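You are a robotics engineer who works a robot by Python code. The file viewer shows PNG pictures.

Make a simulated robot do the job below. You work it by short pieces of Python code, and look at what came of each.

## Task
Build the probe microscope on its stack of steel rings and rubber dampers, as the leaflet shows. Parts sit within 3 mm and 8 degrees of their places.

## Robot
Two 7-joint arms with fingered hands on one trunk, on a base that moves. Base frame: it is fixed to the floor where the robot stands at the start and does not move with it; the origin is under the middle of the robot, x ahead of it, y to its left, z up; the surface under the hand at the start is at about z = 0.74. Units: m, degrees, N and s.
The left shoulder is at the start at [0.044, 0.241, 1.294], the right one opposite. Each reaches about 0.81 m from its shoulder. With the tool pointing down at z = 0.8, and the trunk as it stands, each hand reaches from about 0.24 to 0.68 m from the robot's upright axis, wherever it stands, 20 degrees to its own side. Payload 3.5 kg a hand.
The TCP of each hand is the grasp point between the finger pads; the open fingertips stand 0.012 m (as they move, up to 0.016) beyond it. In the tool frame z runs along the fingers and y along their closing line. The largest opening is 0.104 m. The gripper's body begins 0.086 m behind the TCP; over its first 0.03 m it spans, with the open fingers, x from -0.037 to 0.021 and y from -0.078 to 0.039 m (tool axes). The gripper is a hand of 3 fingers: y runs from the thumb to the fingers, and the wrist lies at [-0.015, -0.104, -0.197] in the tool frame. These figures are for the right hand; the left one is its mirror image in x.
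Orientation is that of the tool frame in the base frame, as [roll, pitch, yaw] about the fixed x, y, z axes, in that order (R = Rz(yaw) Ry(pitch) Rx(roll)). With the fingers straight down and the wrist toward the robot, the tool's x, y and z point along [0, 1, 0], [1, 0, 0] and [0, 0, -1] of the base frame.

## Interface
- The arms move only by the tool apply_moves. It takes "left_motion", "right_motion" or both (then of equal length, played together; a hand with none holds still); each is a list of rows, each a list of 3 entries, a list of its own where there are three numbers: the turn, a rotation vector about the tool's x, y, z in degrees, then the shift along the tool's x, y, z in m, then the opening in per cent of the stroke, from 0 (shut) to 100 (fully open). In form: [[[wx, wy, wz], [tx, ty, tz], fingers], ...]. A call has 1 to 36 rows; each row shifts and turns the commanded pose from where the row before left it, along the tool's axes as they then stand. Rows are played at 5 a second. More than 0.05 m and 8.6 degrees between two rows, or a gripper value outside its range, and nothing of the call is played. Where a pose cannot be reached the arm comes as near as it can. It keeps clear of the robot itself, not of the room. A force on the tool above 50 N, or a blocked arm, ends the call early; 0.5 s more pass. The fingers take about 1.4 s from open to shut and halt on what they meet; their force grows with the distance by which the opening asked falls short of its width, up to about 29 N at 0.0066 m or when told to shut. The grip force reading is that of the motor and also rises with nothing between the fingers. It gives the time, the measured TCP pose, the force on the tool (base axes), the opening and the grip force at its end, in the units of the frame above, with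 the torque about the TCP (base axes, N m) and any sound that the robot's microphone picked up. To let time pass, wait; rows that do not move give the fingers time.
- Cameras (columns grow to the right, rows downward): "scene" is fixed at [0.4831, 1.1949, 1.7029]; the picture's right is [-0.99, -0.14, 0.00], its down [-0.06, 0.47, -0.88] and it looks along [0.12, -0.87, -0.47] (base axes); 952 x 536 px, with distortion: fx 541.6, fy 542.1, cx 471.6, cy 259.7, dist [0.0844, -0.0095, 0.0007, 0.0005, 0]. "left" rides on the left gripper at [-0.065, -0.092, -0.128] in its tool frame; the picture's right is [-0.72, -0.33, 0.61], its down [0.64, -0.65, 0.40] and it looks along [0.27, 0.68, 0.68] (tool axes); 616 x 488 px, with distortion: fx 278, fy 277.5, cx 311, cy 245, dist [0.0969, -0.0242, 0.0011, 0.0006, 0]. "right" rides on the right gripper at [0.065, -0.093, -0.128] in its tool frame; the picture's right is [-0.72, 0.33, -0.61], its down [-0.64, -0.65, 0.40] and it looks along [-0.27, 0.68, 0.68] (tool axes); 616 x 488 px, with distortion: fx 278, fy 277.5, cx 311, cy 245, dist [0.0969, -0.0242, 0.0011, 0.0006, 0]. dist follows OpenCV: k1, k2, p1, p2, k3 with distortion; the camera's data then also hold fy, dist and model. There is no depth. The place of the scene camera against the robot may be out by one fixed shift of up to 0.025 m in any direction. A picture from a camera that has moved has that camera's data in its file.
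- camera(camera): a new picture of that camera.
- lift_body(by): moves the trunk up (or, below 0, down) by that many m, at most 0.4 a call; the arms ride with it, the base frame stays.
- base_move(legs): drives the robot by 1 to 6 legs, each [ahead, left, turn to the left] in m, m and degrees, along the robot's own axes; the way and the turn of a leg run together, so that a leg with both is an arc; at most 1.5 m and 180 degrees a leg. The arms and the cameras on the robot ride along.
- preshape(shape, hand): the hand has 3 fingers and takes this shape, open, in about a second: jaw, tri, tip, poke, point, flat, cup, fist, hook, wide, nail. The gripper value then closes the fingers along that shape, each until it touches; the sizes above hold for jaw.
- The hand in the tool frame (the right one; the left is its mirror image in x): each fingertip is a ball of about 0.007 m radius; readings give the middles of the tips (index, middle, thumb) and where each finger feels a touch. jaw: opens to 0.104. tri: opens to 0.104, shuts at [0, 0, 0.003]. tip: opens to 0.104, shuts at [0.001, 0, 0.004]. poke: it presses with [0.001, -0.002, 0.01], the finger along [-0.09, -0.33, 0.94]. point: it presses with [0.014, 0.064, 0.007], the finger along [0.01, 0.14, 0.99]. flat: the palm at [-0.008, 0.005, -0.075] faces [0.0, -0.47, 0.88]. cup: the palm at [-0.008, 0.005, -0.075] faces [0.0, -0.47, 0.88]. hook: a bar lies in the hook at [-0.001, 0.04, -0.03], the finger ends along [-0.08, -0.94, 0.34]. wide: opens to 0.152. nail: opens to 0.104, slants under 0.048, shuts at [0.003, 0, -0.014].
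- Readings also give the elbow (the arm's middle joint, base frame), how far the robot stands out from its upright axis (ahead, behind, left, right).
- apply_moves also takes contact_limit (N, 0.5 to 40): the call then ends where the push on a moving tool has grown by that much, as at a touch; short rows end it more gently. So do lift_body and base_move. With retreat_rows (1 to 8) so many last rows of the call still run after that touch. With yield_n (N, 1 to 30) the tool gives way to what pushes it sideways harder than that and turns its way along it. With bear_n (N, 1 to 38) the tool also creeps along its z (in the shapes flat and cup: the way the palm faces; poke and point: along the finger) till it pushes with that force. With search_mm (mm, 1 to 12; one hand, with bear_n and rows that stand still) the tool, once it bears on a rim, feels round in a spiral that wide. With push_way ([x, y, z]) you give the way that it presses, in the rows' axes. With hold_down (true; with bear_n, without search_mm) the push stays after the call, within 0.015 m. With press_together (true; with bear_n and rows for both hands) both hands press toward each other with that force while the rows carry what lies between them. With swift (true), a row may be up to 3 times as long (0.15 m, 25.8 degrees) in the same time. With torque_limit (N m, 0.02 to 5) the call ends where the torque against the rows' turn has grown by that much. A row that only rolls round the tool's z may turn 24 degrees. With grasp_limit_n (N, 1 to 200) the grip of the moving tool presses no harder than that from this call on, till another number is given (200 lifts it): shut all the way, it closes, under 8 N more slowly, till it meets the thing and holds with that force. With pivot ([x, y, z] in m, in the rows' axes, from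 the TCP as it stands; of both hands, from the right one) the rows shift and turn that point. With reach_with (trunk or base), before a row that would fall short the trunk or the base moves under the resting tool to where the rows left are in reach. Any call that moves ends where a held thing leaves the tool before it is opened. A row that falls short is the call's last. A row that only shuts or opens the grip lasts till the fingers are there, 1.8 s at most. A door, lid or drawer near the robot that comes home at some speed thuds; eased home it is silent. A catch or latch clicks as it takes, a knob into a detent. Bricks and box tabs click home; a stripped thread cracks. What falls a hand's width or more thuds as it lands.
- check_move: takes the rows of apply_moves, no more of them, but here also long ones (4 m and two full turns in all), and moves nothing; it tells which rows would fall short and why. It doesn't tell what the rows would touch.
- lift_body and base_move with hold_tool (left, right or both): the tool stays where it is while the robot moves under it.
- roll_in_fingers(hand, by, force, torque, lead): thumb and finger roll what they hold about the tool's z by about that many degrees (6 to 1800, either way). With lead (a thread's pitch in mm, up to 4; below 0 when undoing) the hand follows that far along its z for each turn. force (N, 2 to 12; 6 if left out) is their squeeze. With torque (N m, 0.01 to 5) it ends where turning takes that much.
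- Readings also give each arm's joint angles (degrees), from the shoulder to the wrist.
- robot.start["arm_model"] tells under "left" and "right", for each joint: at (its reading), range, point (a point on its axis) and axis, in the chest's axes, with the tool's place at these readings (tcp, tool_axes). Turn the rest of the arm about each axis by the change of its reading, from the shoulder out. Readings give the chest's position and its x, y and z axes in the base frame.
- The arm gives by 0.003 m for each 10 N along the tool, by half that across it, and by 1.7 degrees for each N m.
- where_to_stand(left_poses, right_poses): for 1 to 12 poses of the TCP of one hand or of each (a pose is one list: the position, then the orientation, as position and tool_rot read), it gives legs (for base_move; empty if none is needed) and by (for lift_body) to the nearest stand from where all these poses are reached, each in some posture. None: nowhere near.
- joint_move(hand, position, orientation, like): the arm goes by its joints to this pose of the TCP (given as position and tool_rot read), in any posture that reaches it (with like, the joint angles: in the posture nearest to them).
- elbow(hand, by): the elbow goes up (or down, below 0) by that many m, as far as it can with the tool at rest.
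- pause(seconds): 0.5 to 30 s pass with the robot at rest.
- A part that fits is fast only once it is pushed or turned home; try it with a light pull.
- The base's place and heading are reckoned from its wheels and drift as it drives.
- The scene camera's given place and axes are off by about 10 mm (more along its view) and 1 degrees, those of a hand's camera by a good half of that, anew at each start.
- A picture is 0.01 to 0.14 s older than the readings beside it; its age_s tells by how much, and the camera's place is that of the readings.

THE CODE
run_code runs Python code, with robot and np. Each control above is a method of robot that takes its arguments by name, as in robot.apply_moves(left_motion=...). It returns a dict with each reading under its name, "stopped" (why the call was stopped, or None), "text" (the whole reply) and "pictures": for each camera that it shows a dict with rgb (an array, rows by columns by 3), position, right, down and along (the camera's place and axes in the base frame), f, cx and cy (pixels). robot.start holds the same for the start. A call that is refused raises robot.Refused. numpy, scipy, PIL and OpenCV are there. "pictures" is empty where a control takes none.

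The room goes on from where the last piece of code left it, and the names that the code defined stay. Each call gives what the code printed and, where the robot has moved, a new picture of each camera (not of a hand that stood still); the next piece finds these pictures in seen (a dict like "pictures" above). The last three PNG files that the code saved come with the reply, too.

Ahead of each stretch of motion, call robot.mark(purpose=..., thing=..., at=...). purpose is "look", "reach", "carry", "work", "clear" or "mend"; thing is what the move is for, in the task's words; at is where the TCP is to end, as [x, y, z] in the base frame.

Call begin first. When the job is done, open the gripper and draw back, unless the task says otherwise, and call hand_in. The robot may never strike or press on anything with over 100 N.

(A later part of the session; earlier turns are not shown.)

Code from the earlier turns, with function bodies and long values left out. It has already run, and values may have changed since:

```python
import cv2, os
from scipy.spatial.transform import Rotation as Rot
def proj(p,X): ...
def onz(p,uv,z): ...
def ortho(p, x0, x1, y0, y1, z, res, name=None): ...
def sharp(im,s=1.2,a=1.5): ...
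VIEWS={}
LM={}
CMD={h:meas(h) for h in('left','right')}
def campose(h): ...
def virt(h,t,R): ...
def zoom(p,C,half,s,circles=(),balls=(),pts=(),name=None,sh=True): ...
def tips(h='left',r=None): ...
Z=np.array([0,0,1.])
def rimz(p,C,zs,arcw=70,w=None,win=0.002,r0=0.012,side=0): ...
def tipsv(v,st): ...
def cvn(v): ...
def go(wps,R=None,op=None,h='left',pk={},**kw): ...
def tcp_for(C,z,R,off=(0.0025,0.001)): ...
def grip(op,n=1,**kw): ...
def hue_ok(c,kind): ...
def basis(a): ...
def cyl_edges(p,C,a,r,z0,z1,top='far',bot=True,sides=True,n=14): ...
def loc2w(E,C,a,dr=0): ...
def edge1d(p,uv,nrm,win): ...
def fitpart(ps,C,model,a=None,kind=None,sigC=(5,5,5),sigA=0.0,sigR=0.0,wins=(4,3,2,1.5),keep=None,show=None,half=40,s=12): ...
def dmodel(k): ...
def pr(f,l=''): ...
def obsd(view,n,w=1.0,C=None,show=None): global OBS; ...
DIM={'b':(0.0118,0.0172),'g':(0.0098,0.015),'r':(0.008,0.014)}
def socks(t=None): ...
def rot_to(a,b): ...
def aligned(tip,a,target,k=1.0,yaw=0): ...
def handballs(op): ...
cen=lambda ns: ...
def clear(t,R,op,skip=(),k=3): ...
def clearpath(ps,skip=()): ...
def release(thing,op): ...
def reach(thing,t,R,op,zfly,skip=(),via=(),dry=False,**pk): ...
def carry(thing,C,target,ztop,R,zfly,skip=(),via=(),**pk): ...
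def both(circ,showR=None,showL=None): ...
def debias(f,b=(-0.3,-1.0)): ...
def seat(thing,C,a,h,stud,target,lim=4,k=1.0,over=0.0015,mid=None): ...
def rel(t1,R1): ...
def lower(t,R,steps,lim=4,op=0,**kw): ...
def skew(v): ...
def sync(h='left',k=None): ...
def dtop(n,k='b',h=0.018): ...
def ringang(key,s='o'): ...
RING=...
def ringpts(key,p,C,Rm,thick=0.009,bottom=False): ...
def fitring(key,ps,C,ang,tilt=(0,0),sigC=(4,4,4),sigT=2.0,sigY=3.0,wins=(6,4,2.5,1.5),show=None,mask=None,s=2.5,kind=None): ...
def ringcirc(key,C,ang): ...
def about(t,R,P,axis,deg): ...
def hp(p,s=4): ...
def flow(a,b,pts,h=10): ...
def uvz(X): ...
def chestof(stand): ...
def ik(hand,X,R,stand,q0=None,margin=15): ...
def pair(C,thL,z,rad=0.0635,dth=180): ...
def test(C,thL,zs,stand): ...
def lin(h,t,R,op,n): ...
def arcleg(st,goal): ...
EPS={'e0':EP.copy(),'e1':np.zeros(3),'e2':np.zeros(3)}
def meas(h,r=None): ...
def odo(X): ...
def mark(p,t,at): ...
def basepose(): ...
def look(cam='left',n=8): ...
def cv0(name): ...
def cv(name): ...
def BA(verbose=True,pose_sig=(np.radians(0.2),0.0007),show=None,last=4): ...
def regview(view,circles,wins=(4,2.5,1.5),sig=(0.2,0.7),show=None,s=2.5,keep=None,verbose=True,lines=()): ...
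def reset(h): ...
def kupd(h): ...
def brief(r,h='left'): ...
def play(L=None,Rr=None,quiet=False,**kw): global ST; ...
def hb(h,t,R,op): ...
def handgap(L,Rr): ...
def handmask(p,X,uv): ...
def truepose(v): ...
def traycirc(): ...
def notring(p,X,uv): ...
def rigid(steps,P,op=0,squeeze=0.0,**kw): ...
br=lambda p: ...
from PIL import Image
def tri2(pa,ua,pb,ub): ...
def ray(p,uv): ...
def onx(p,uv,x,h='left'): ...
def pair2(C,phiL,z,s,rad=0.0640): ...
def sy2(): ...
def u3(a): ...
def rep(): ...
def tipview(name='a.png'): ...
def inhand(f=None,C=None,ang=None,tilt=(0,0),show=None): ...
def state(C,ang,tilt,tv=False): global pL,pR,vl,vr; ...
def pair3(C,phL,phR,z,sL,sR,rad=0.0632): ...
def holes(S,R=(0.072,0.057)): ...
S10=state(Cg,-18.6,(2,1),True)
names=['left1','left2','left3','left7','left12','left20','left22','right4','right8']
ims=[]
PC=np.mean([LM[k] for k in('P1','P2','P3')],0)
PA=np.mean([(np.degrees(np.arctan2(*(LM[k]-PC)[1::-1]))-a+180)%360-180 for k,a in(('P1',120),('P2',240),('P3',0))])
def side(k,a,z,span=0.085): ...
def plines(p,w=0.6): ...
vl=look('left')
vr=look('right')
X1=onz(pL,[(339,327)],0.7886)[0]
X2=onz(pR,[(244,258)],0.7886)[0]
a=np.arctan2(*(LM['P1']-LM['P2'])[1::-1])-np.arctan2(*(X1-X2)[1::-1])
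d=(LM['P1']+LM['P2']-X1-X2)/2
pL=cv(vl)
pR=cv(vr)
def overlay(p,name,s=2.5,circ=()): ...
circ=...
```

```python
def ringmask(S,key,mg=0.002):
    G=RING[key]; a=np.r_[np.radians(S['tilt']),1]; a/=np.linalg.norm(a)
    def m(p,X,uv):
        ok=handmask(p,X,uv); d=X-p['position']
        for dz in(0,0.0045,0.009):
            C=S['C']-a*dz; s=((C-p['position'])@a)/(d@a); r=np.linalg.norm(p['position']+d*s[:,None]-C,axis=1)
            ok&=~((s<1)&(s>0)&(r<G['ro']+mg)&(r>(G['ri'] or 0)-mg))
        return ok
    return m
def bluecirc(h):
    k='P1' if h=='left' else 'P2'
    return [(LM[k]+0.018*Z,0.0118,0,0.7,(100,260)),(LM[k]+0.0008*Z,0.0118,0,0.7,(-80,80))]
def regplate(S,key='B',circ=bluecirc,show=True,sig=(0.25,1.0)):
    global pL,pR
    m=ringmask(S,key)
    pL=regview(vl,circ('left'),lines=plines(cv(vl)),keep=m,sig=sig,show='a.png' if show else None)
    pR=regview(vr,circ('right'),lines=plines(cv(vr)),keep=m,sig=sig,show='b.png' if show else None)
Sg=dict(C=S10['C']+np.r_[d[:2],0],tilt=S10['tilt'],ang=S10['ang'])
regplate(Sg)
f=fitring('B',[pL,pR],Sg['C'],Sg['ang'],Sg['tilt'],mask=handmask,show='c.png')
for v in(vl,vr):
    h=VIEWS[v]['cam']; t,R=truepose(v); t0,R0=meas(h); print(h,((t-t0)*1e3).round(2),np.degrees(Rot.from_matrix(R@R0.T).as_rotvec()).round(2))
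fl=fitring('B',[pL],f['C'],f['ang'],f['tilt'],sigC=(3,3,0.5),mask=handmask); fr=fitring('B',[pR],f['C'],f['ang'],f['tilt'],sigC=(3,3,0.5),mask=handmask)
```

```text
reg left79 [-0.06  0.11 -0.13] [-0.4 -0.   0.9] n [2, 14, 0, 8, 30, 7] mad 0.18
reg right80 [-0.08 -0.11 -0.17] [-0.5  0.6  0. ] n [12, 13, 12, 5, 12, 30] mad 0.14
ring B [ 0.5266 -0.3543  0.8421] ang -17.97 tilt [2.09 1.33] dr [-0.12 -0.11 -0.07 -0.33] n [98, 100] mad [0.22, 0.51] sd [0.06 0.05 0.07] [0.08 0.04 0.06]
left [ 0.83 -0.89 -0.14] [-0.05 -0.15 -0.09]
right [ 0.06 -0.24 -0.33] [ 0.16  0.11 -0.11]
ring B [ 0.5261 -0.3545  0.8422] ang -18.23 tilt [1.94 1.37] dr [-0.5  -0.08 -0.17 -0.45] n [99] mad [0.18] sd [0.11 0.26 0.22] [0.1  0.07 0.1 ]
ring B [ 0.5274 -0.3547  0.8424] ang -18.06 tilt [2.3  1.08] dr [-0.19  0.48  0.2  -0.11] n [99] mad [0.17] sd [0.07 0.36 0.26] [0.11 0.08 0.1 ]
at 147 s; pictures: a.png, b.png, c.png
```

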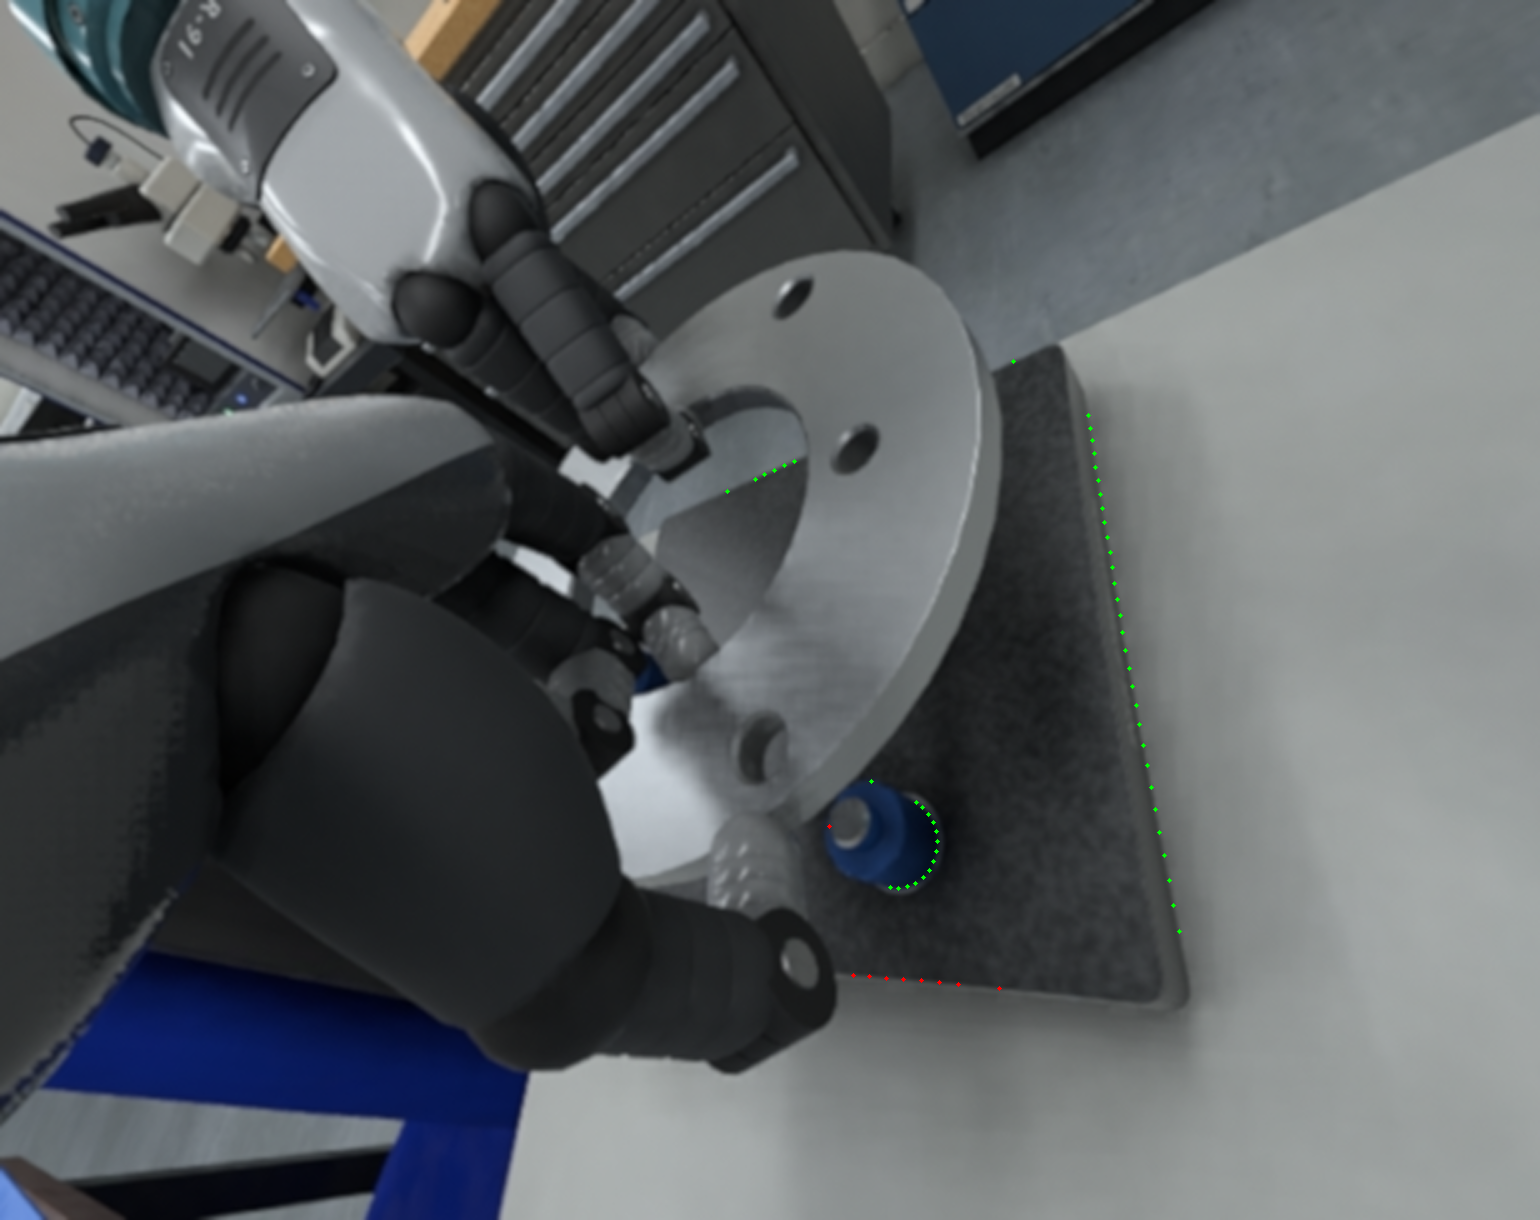

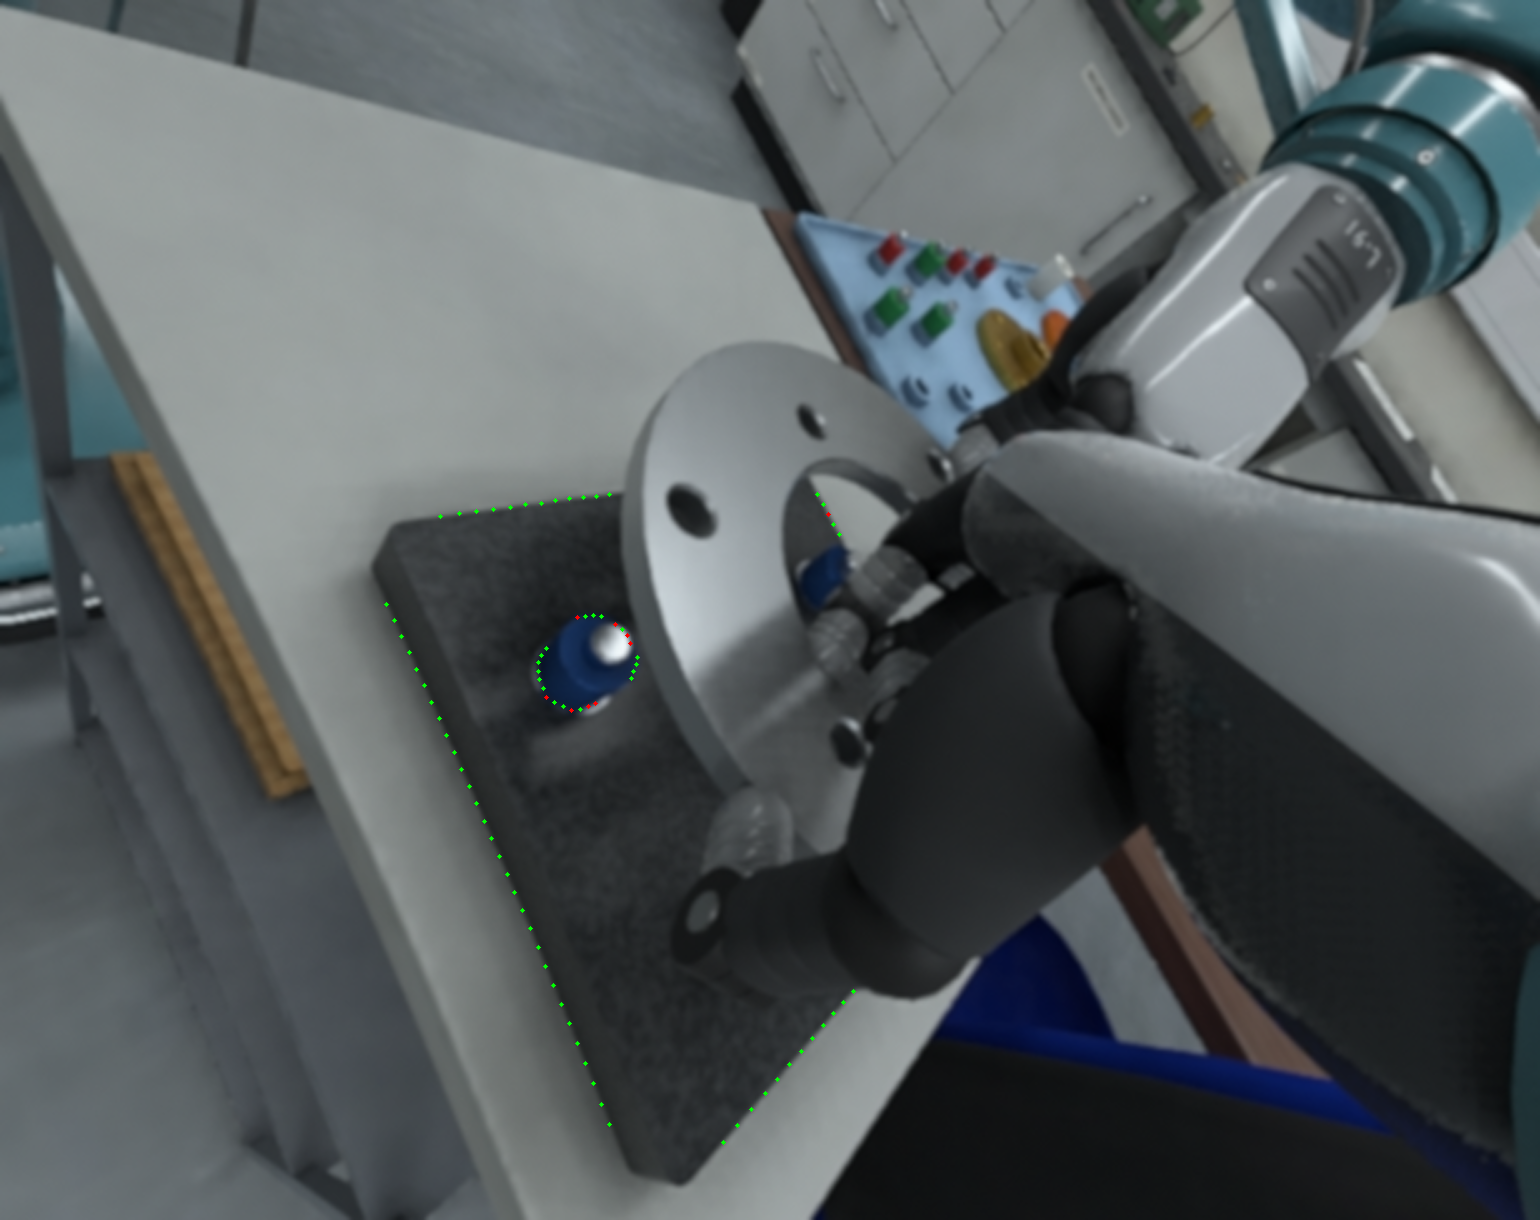

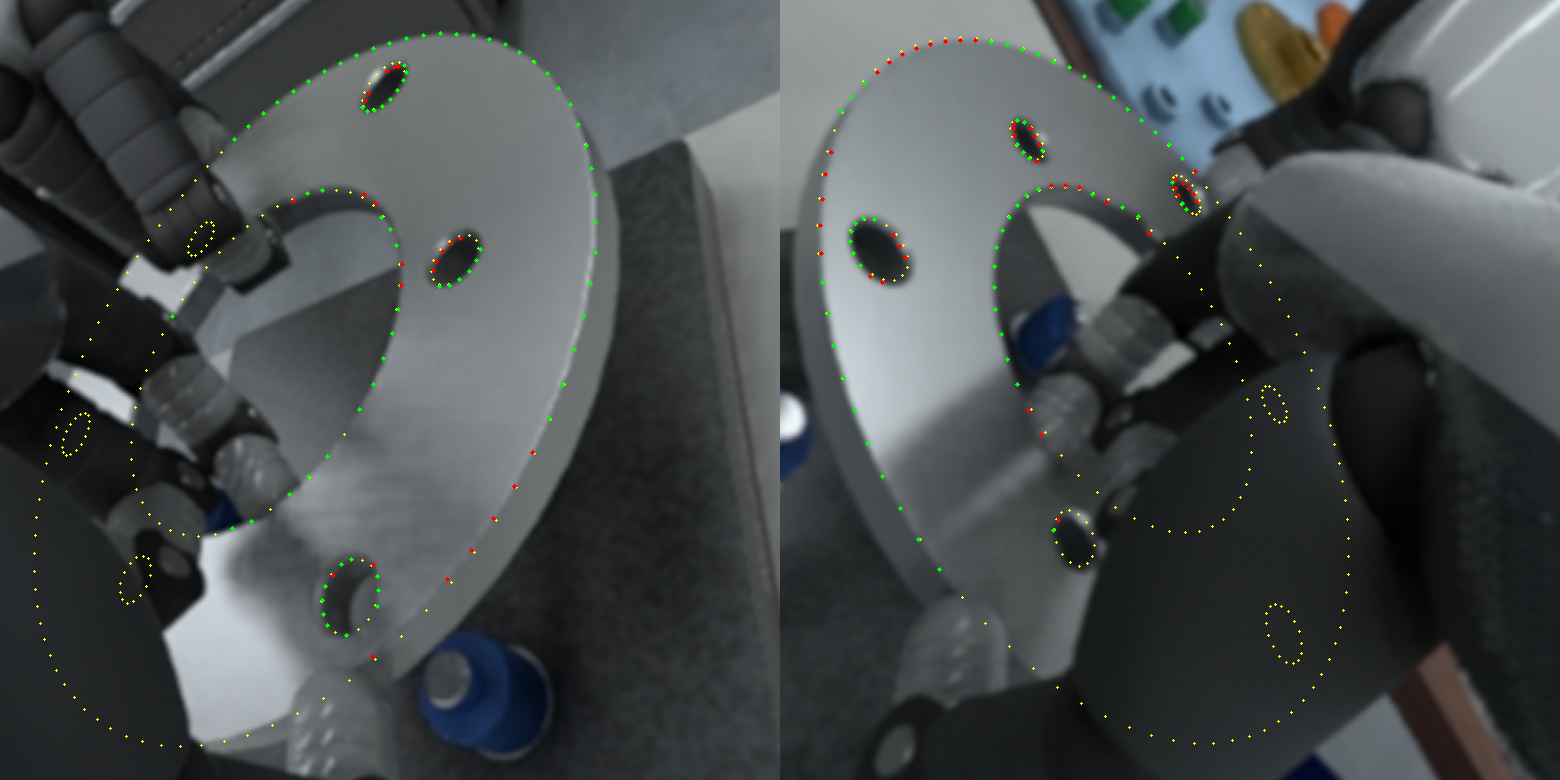

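```python
EPS['e3']=EPS['e3']+np.array([0.0003,-0.0004,-0.0012]); 
reset('left'); reset('right')
def smooth(n):
    s=np.arange(1,n+1)/n; return s*s*(3-2*s)
def ringto(S,Cg,ang,n,level=1.0,hold=0,lat=1.0,**kw):
    """bring the ring's top centre to Cg"""
    d=np.array(Cg)-S['C']; w=np.array([S['tilt'][1]*level,-S['tilt'][0]*level,ang-S['ang']])
    st=[(d*np.array([b,b,a]),w*b) for a,b in zip(smooth(n),np.clip(smooth(n)*lat,0,1))]; st+=[st[-1]]*hold
    print('move',(d*1e3).round(2),w.round(2)); return rigid(st,S['C'],**kw)
S=dict(C=np.array([0.5267,-0.3545,0.8422]),ang=-18.1,tilt=np.array([2.1,1.3]))
Cg=np.r_[PC[:2],0.8036]
mark('carry','big steel ring',CMD['left'][0]+np.r_[PC[:2],0.7916]-S['C'])
r=ringto(S,Cg,PA,9,hold=1,lat=1.15)
vl=look('left'); vr=look('right'); Sg=dict(C=Cg,ang=PA,tilt=np.zeros(2))
regplate(Sg)
def ringmeas(Sg,key='B',show='c.png'):
    f=fitring(key,[pL,pR],Sg['C'],Sg['ang'],Sg['tilt'],mask=handmask,show=show)
    fl=fitring(key,[pL],f['C'],f['ang'],f['tilt'],sigC=(3,3,0.4),mask=handmask); fr=fitring(key,[pR],f['C'],f['ang'],f['tilt'],sigC=(3,3,0.4),mask=handmask)
    return f,fl,fr
f,fl,fr=ringmeas(Sg)
def holeerr(f,R,names):
    return [((f['C']+f['R']@(R*u3(120*k))-f['a']*0.009-LM[n])*1e3).round(2) for k,n in enumerate(names)]
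for g in(f,fl,fr): print(holeerr(g,0.072,('P3','P1','P2')))
```

```text
move [ 12.74  -2.65 -38.6 ] [ 1.3  -2.1  -0.45]
t=148.9 left stop=None pos=[ 0.5358 -0.2945  0.7874] rot=[-179.5, -1.9, 10.5] err=[-1.3 -1.9 -0.7] [-0.2  0.4 -0.3] F=[-2.4, 1.4, -4.8] M=[-0.09, -0.06, -0.27] open=0.0337 grip=17.6
   tips [[-0.0017, 0.0233, -0.0126], [0.0086, -0.003, -0.0587], [-0.0017, -0.0268, -0.0139]] q [58.6, 6.4, -45.6, 57.7, 63.3, -68.1, -52.3] chest [0.0119, -0.309, 1.1751]
   > left_touch: [[0.0014, 0.0191, -0.0077], -, [-0.0025, -0.0225, -0.0132]]
t=148.9 right stop=None pos=[ 0.5378 -0.4206  0.7883] rot=[179.6, 2.2, -169.1] err=[-1.  -0.1  0.4] [-0.2 -0.  -0.3] F=[2.4, -0.2, -7.4] M=[-0.15, -0.04, -0.06] open=0.0323 grip=18.0
   tips [[0.0014, 0.0243, -0.0126], [-0.0087, -0.0036, -0.0587], [0.002, -0.026, -0.0139]] q [62.9, 10.6, -37.9, 43.9, 72.8, -83.7, -87.1] chest [0.0119, -0.309, 1.1751]
   > right_touch: [[-0.0007, 0.0197, -0.0079], -, [-0.0034, -0.0214, -0.0068]]
reg left81 [-0.08  0.03 -0.08] [-0.4 -0.1 -0.1] n [0, 18, 0, 1, 30, 4] mad 0.11
reg right82 [-0.1  -0.09 -0.12] [ 0.5 -0.7 -0. ] n [0, 11, 8, 0, 13, 30] mad 0.07
ring B [ 0.5385 -0.3567  0.8028] ang -17.68 tilt [0.58 0.65] dr [-0.24 -0.12 -0.1  -0.39] n [109, 108] mad [0.28, 0.31] sd [0.05 0.04 0.07] [0.08 0.03 0.06]
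ring B [ 0.5384 -0.357   0.8031] ang -17.57 tilt [0.26 0.7 ] dr [-0.32  0.    0.06 -0.22] n [105] mad [0.13] sd [0.09 0.21 0.19] [0.1  0.06 0.09]
ring B [ 0.5391 -0.3571  0.803 ] ang -17.7 tilt [0.76 0.62] dr [-0.08  0.26  0.4  -0.31] n [99] mad [0.15] sd [0.07 0.35 0.25] [0.12 0.07 0.09]
[array([-0.85,  1.48, 28.85]), array([-2.01, -0.08, 28.6 ]), array([-0.26, -0.48, 30.38])]
[array([-0.84,  1.35, 29.47]), array([-2.17, -0.38, 28.66]), array([-0.2 , -0.85, 30.33])]
[array([-0.31,  1.12, 28.81]), array([-1.43, -0.41, 28.86]), array([ 0.27, -0.79, 30.71])]
at 149 s; pictures: scene, right, left, a.png, b.png, c.png
```

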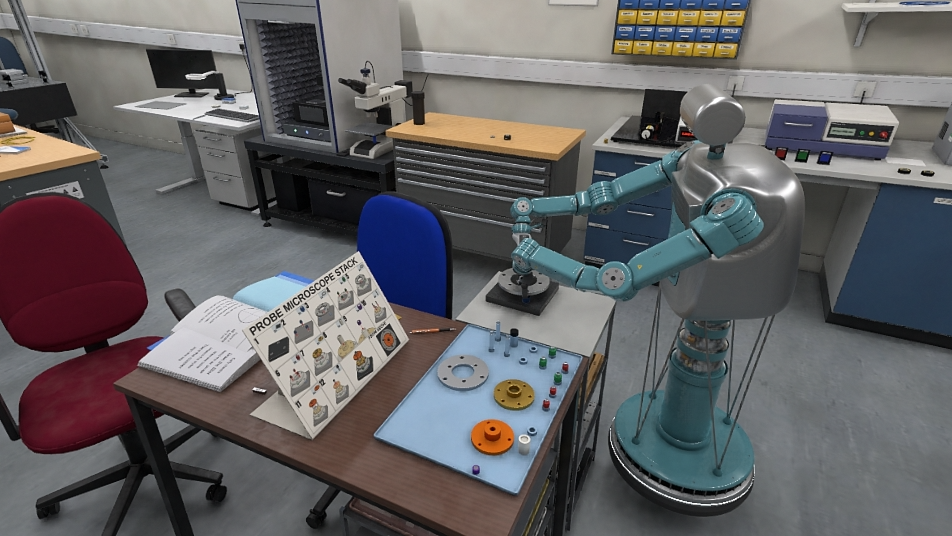

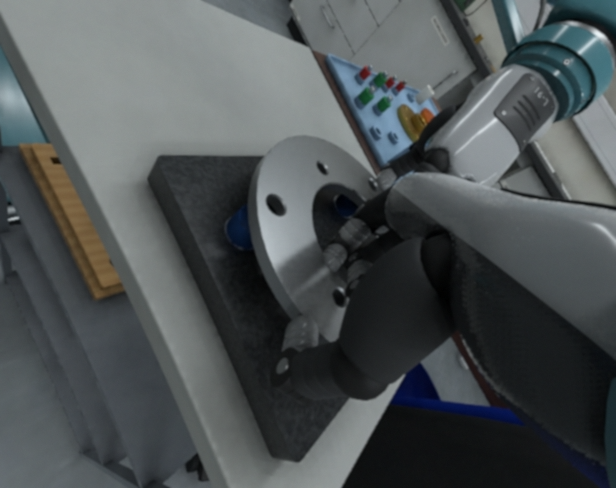

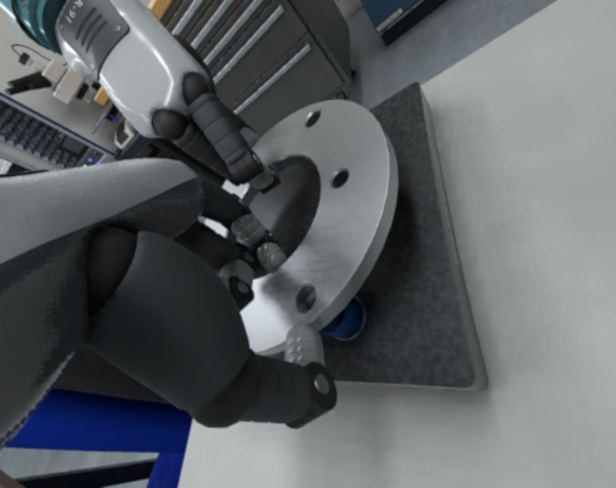

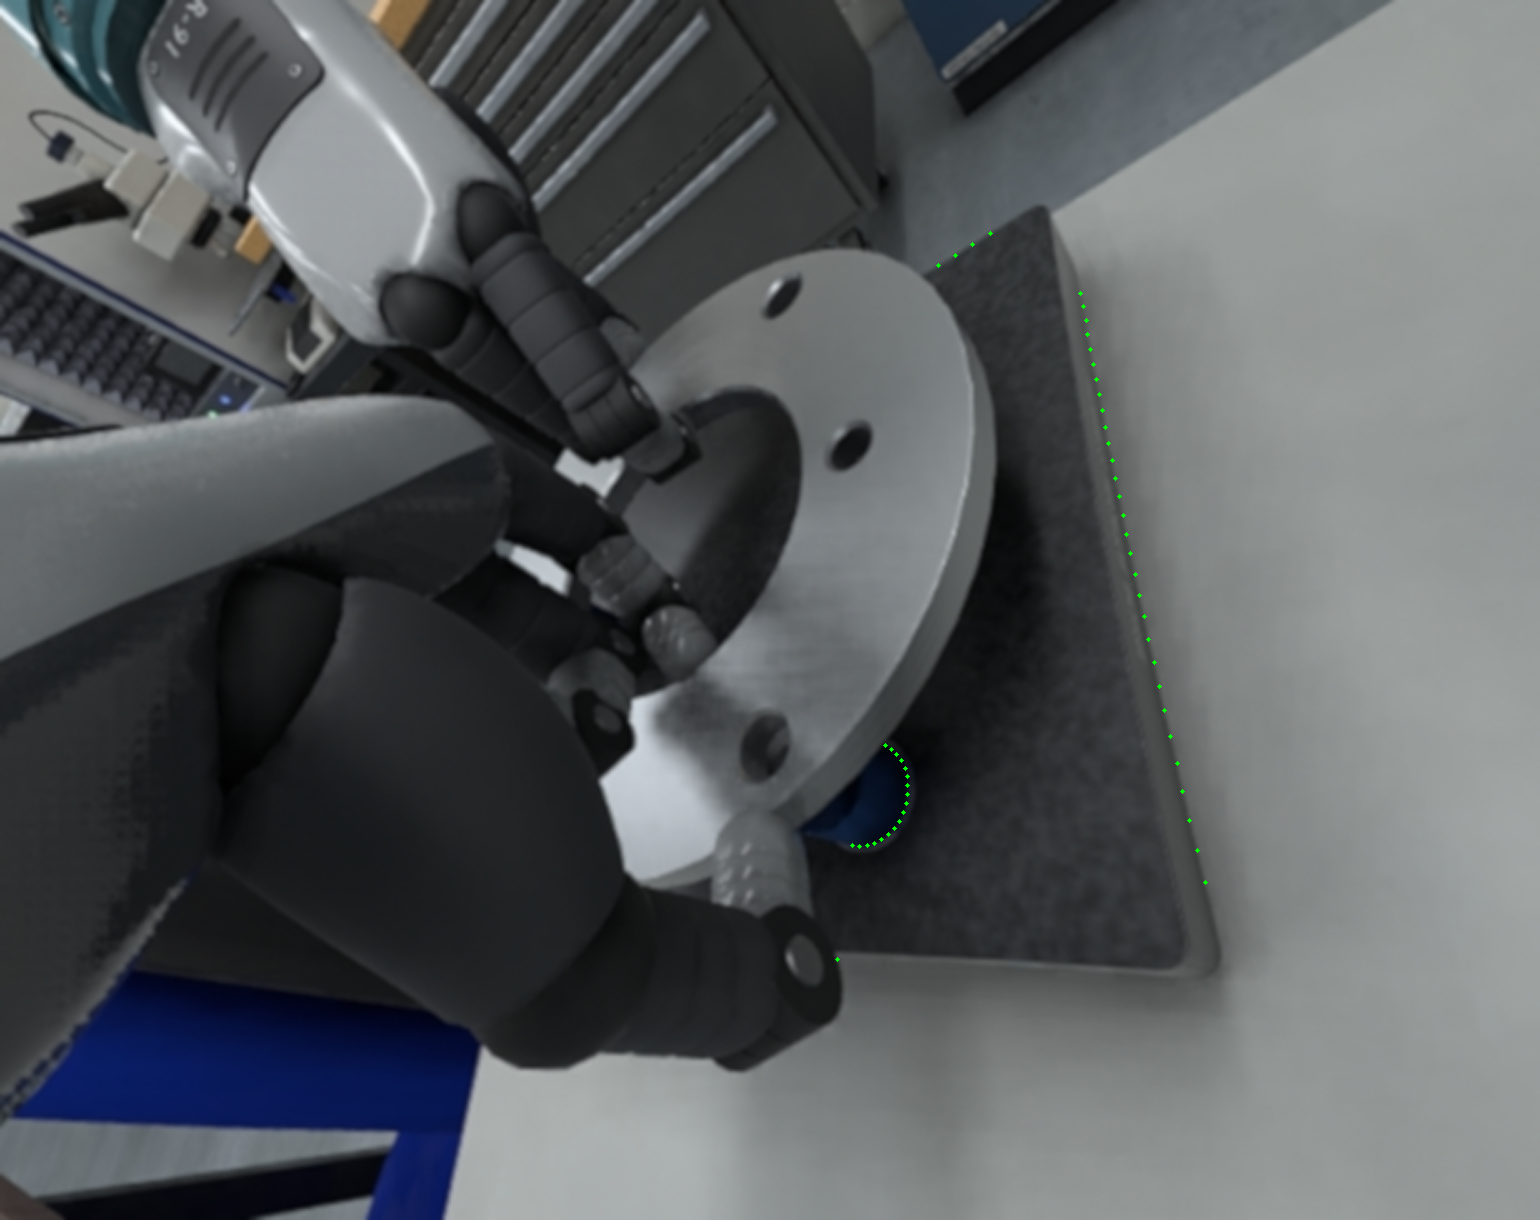

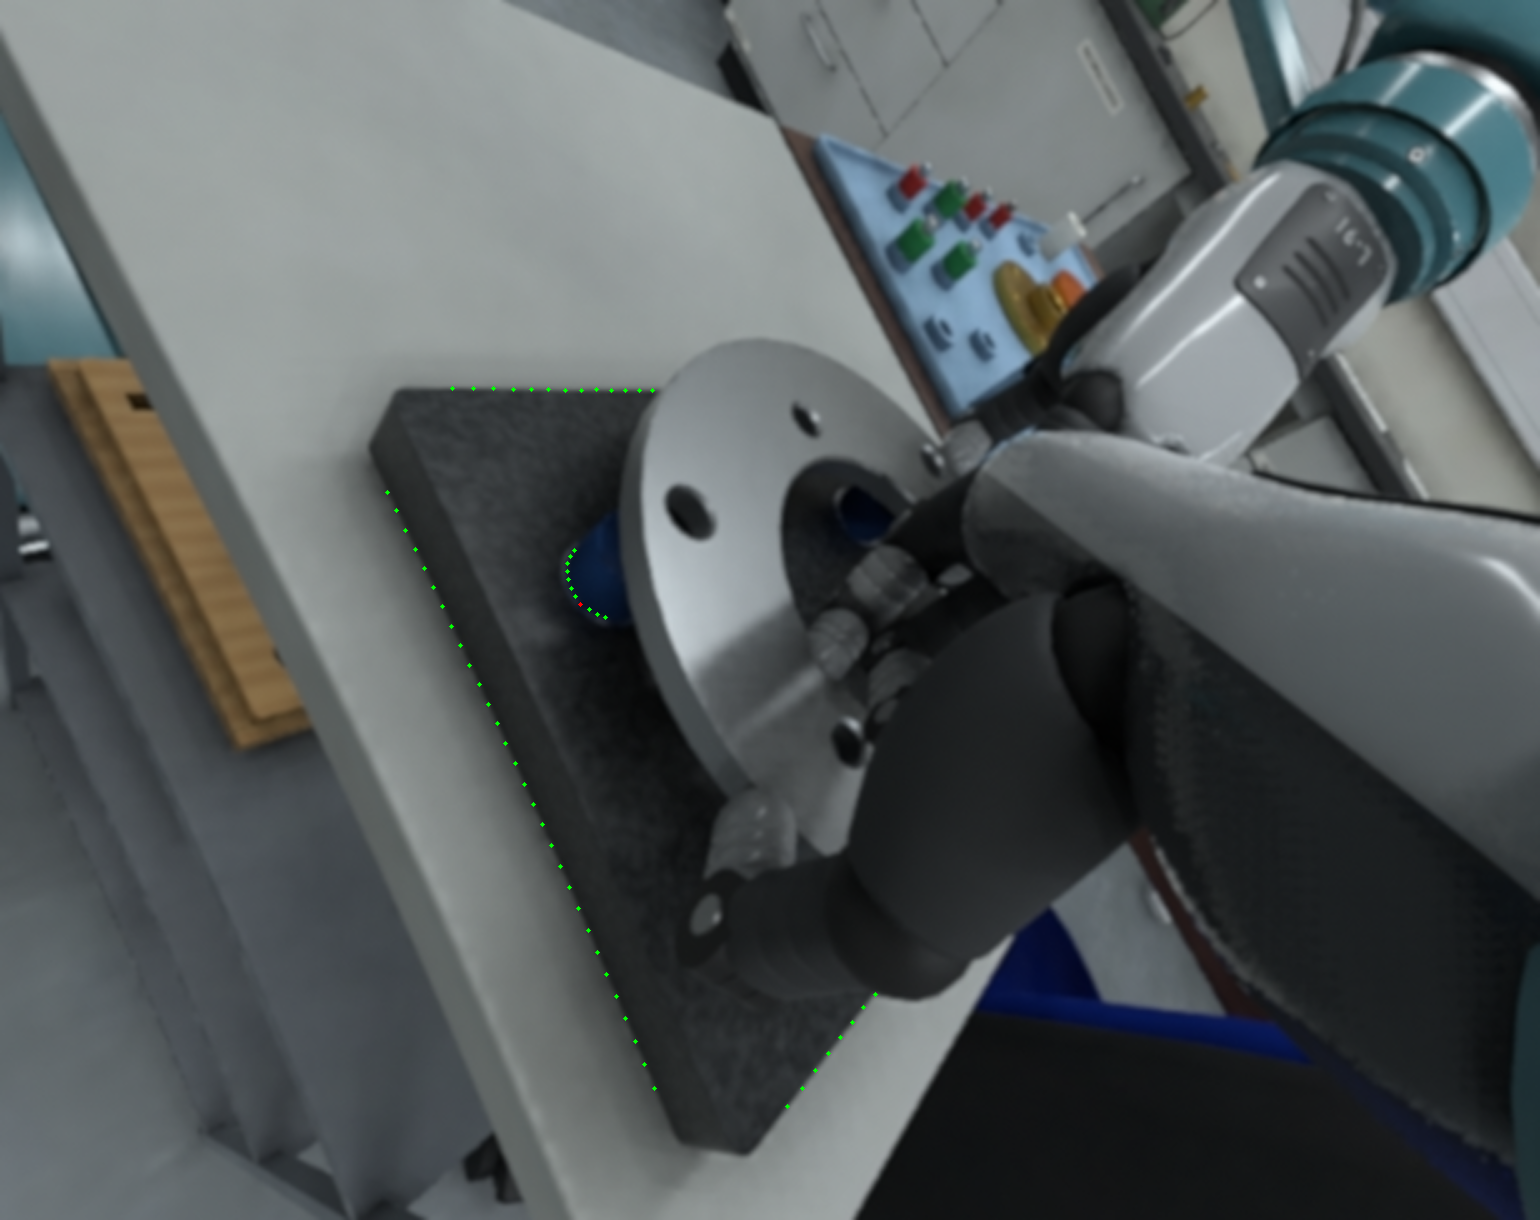

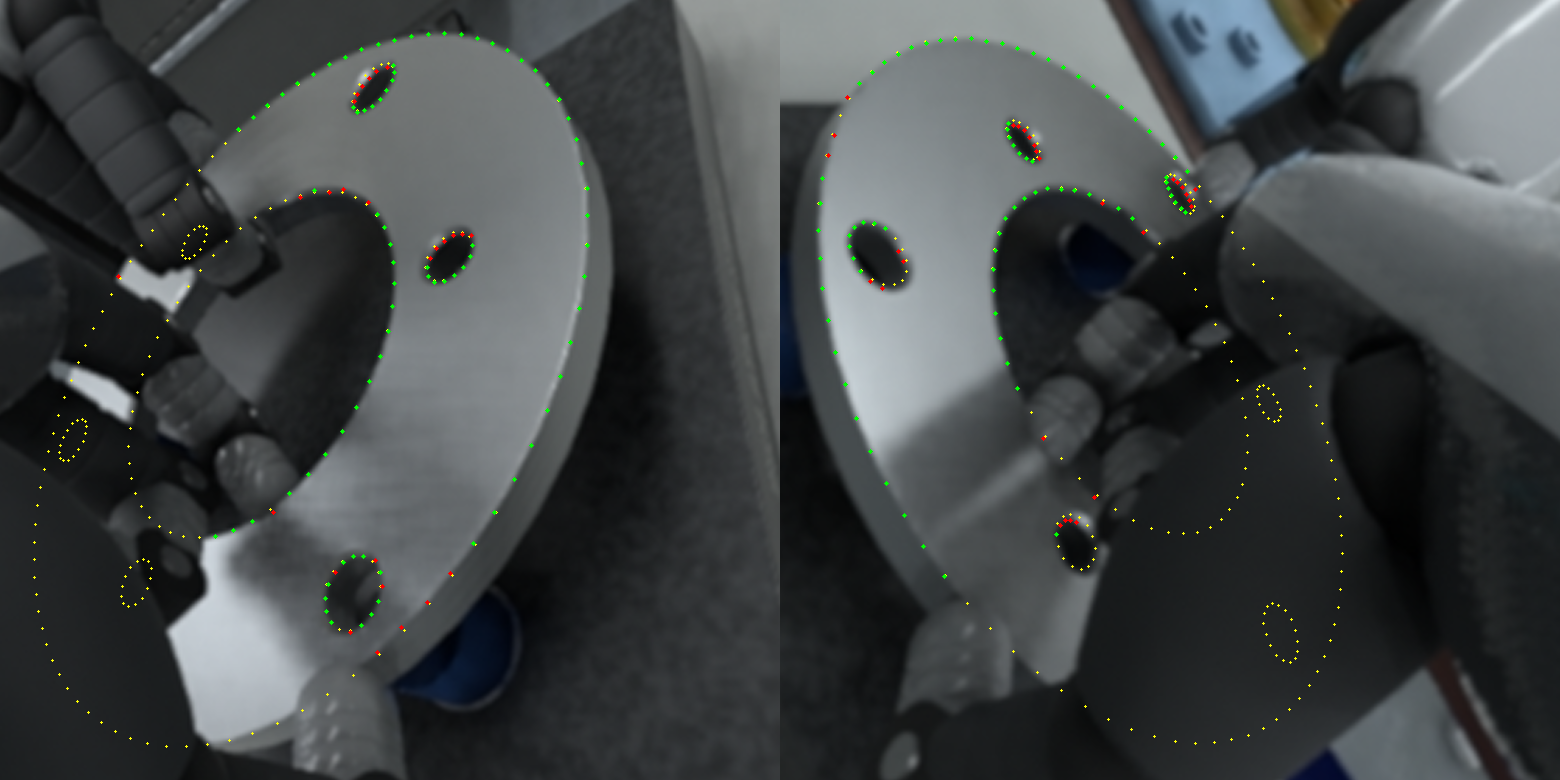

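```python
S=dict(C=np.array([0.5386,-0.3569,0.8029]),ang=-17.65,tilt=np.array([0.5,0.65]))
Cg=np.r_[PC[:2],0.7646+0.024+0.009+0.002]
r=ringto(S,Cg,PA,3,hold=1)
vl=look('left'); vr=look('right'); Sg=dict(C=Cg,ang=PA,tilt=np.zeros(2))
regplate(Sg,show=False)
f,fl,fr=ringmeas(Sg)
for g in(f,fl,fr): print(holeerr(g,0.072,('P3','P1','P2')))
zoom(pL,LM['P1']+0.028*Z,40,10,name='a.png')
```

```text
move [ 0.84 -0.25 -3.3 ] [ 0.65 -0.5  -0.9 ]
t=150.0 left stop=None pos=[ 0.5384 -0.2936  0.7842] rot=[-179.1, -2.7, 9.6] err=[ 0.1  0.1 -0.9] [-0.2 -0.  -0.1] F=[-3.4, -1.4, -4.6] M=[-0.04, -0.02, -0.28] open=0.0334 grip=17.5
   tips [[-0.0017, 0.0233, -0.0126], [0.0086, -0.003, -0.0587], [-0.0017, -0.0268, -0.0139]] q [59.0, 5.9, -45.9, 56.3, 63.3, -67.7, -53.8] chest [0.012, -0.3089, 1.1751]
   > left_touch: [[0.0026, 0.019, -0.0079], -, [-0.0027, -0.0221, -0.0132]]
t=150.0 right stop=None pos=[ 0.5398 -0.4205  0.784 ] rot=[179.3, 2.5, -169.7] err=[ 1.6  0.1 -0.1] [-0.4  0.2  0.1] F=[3.1, 0.8, -7.6] M=[-0.16, 0.0, -0.1] open=0.0323 grip=17.7
   tips [[0.0018, 0.0231, -0.013], [-0.0087, -0.0036, -0.0587], [0.002, -0.026, -0.0139]] q [62.2, 10.9, -37.7, 44.4, 72.7, -82.7, -87.1] chest [0.012, -0.3089, 1.1751]
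   > right_touch: [[0.0004, 0.0204, -0.0086], -, [-0.0016, -0.0209, -0.0068]]
reg left83 [-0.06  0.03 -0.06] [-0.4  0.2 -0.3] n [0, 16, 0, 2, 30, 4] mad 0.06
reg right84 [ 0.02  0.15 -0.06] [-1.1  0.1  0.6] n [0, 11, 7, 0, 13, 30] mad 0.06
ring B [ 0.5394 -0.3573  0.7991] ang -18.66 tilt [0.44 0.2 ] dr [-0.3  -0.08 -0.12 -0.45] n [103, 112] mad [0.18, 0.25] sd [0.05 0.04 0.06] [0.07 0.03 0.05]
ring B [ 0.5393 -0.3574  0.7991] ang -18.75 tilt [0.43 0.21] dr [-0.41 -0.07 -0.18 -0.32] n [106] mad [0.18] sd [0.09 0.19 0.18] [0.1  0.06 0.09]
ring B [ 0.5396 -0.3575  0.7989] ang -18.1 tilt [0.81 0.1 ] dr [-0.47 -0.18 -0.45 -0.67] n [111] mad [0.19] sd [0.09 0.32 0.24] [0.11 0.07 0.09]
[array([-0.25, -0.18, 25.08]), array([ 0.19, -0.31, 25.32]), array([-0.11, -0.04, 26.1 ])]
[array([-0.42, -0.33, 25.13]), array([ 0.16, -0.34, 25.34]), array([-0.32, -0.01, 26.14])]
[array([ 0.02,  0.3 , 24.42]), array([-0.46, -0.65, 25.35]), array([ 0.42, -0.77, 26.18])]
at 150 s; pictures: scene, right, left, c.png, a.png
```

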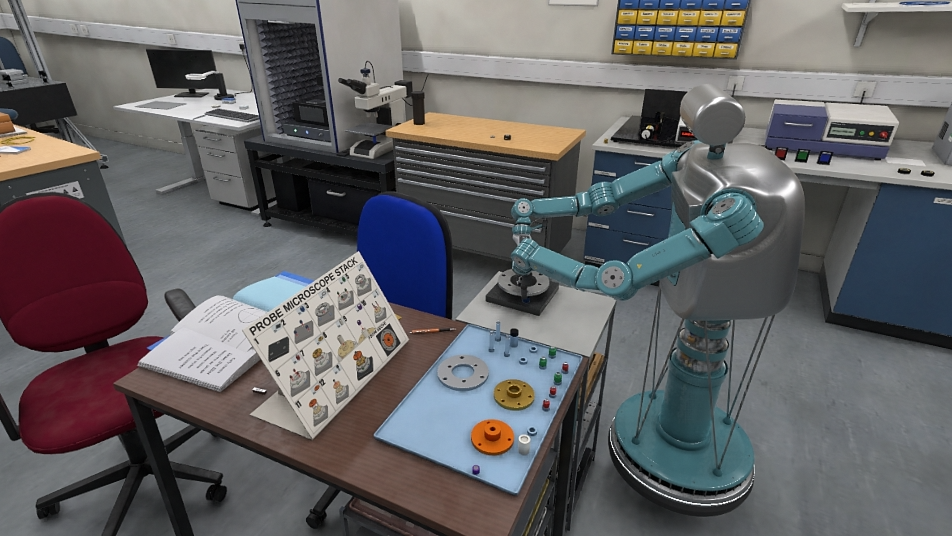

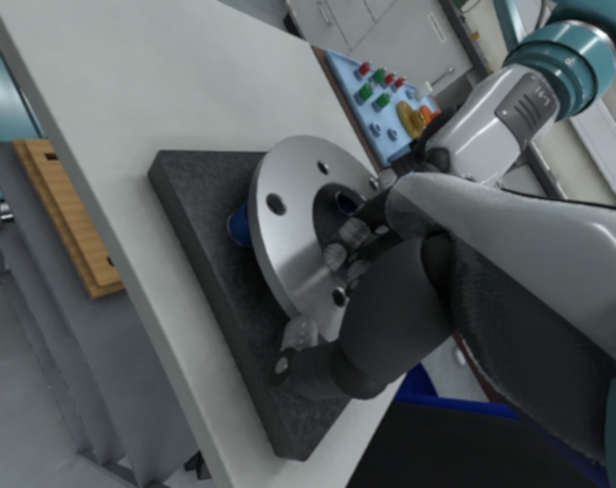

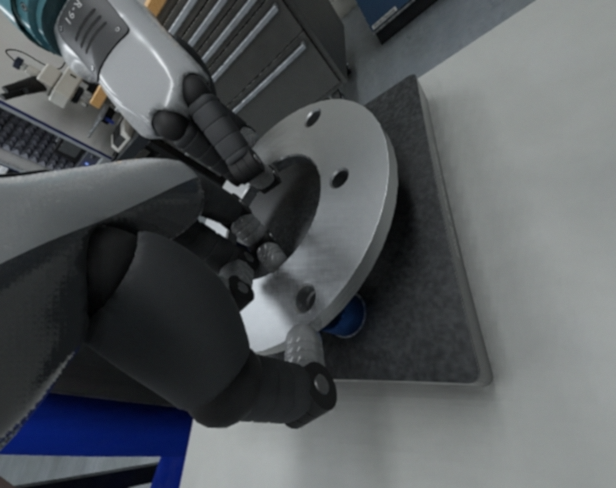

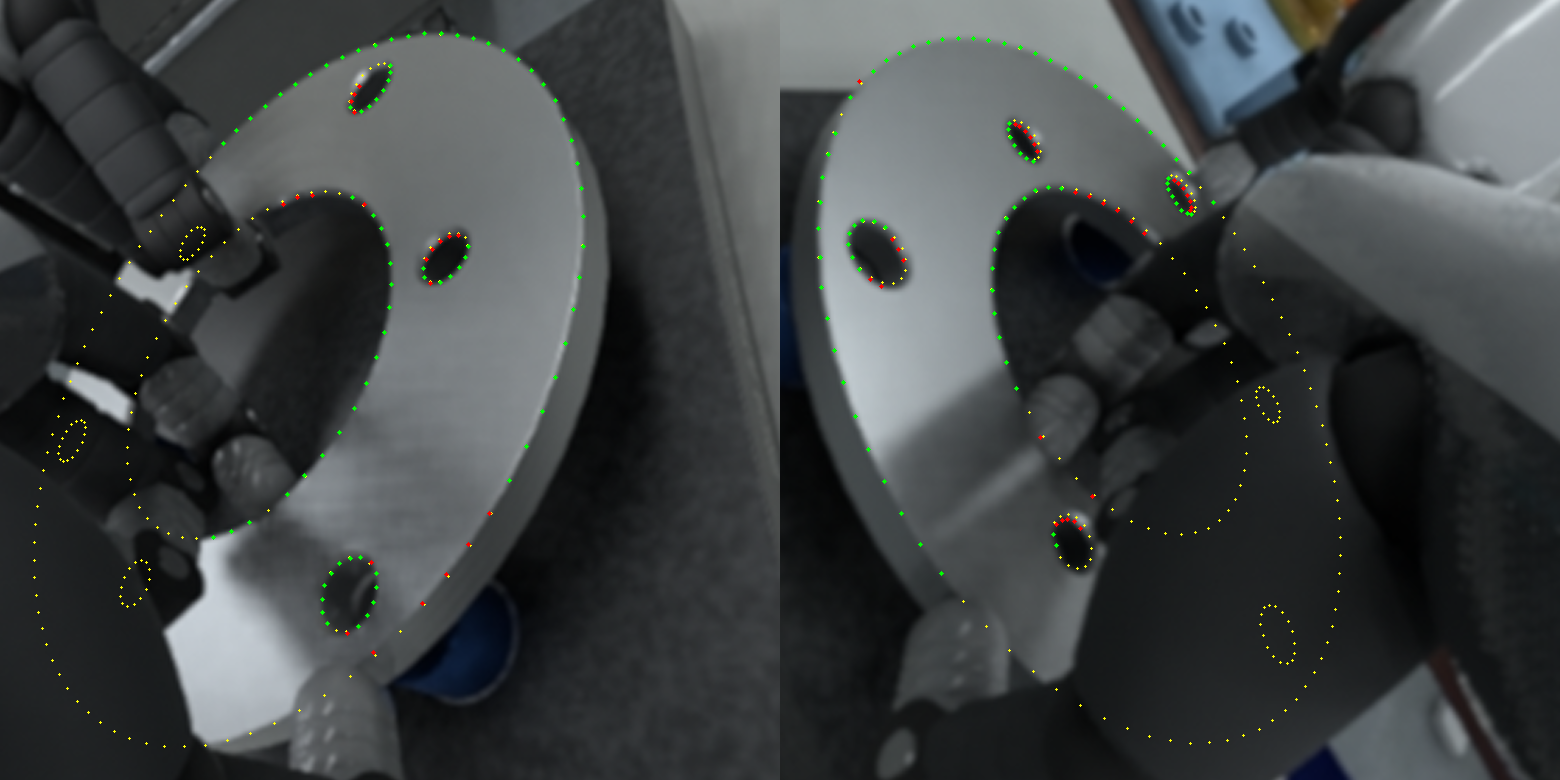

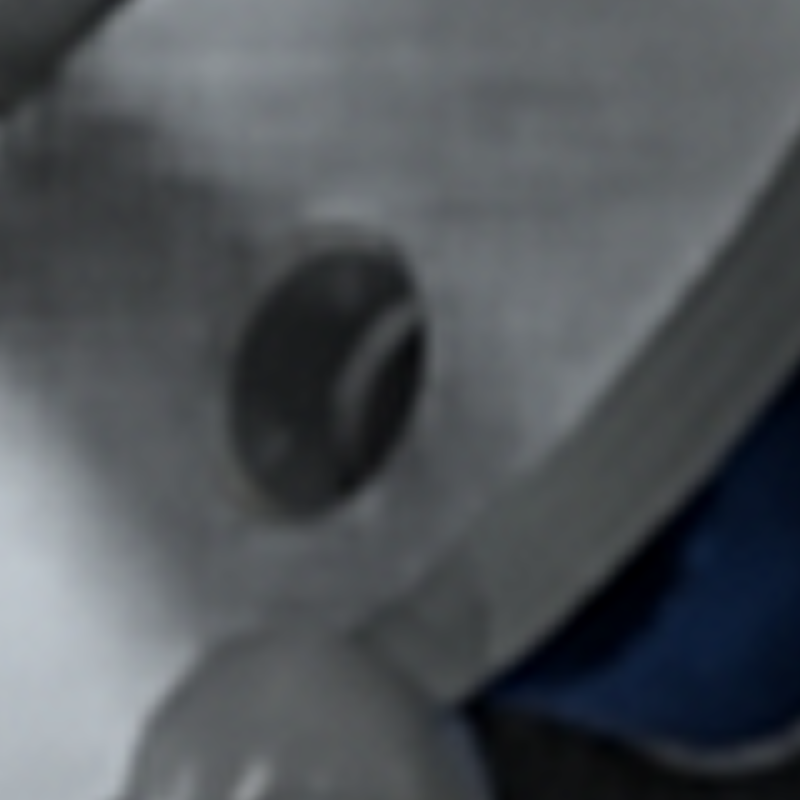

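```python
sh=np.array([0.00005,0.0002,0])
r=rigid([(sh-Z*d,[0,0,0]) for d in(0.0012,0.0026,0.0042,0.0058,0.0074,0.009,0.010)],Cg,contact_limit=4)
vl=look('left'); vr=look('right'); Sg=dict(C=np.r_[PC[:2],meas('left')[0][2]+0.015],ang=PA,tilt=np.zeros(2))
regplate(Sg,show=False)
f,fl,fr=ringmeas(Sg)
for g in(f,fl,fr): print(holeerr(g,0.072,('P3','P1','P2')))
Image.fromarray(np.hstack([zoom(pL,LM['P1']+0.024*Z,40,8),zoom(pR,LM['P2']+0.024*Z,40,8)])).save('a.png')
```

```text
t=152.2 left stop=stopped in row 7 (right hand): the force on the tool changed by as much as was asked; the commanded pose now lies on the row's line, as far along as the tool got pos=[ 0.5375 -0.2929  0.7775] rot=[-179.3, -2.7, 9.4] err=[-0.9  0.6  2.7] [-0.3 -0.1 -0.3] F=[-2.3, 0.3, -0.2] M=[-0.08, 0.02, -0.14] open=0.0338 grip=17.8
   tips [[-0.0022, 0.0236, -0.0137], [0.0086, -0.003, -0.0587], [-0.0017, -0.0268, -0.0139]] q [58.7, 5.4, -45.8, 54.5, 63.6, -66.8, -55.6] chest [0.0111, -0.3075, 1.1754]
   > left_touch: [[0.0018, 0.0191, -0.0076], -, [-0.0031, -0.0218, -0.0122]]
t=152.2 right stop=stopped in row 7 (right hand): the force on the tool changed by as much as was asked; the commanded pose now lies on the row's line, as far along as the tool got pos=[ 0.5386 -0.4214  0.7769] rot=[179.6, 2.7, -169.9] err=[-0.2 -1.   2.8] [-0.5 -0.1 -0.1] F=[1.3, -0.7, -5.8] M=[-0.13, -0.05, -0.07] open=0.0321 grip=18.1
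   tips [[0.0018, 0.0231, -0.013], [-0.0087, -0.0036, -0.0587], [0.002, -0.026, -0.0139]] q [62.0, 10.4, -37.7, 43.1, 72.4, -81.8, -88.0] chest [0.0111, -0.3075, 1.1754]
   > right_touch: [[0.001, 0.02, -0.0077], -, [-0.0019, -0.0211, -0.0064]]
reg left85 [-0.06  0.15 -0.02] [-0.6  0.4  0.5] n [0, 14, 0, 5, 30, 5] mad 0.2
reg right86 [-0.06 -0.06  0.02] [-0.2 -0.5  1.2] n [0, 11, 7, 0, 13, 30] mad 0.07
ring B [ 0.5392 -0.3571  0.7916] ang -19.15 tilt [0.4  0.24] dr [-0.29 -0.24 -0.2  -0.58] n [109, 111] mad [0.23, 0.33] sd [0.05 0.04 0.06] [0.07 0.04 0.06]
ring B [ 0.5392 -0.3573  0.7916] ang -19.24 tilt [0.29 0.4 ] dr [-0.29 -0.16 -0.18 -0.51] n [110] mad [0.21] sd [0.09 0.18 0.18] [0.1  0.06 0.08]
ring B [ 0.5392 -0.357   0.7915] ang -18.42 tilt [ 0.49 -0.03] dr [-0.46 -0.36  0.29 -0.84] n [112] mad [0.22] sd [0.07 0.3  0.23] [0.11 0.08 0.09]
[array([-0.71, -0.53, 17.71]), array([ 0.53,  0.03, 17.81]), array([-0.77,  0.64, 18.66])]
[array([-0.67, -0.9 , 17.87]), array([ 0.72, -0.2 , 17.56]), array([-0.77,  0.47, 18.65])]
[array([-0.42,  0.47, 17.36]), array([-0.37, -0.01, 18.05]), array([-0.18,  0.09, 18.39])]
at 152 s; pictures: scene, right, left, c.png, a.png
```

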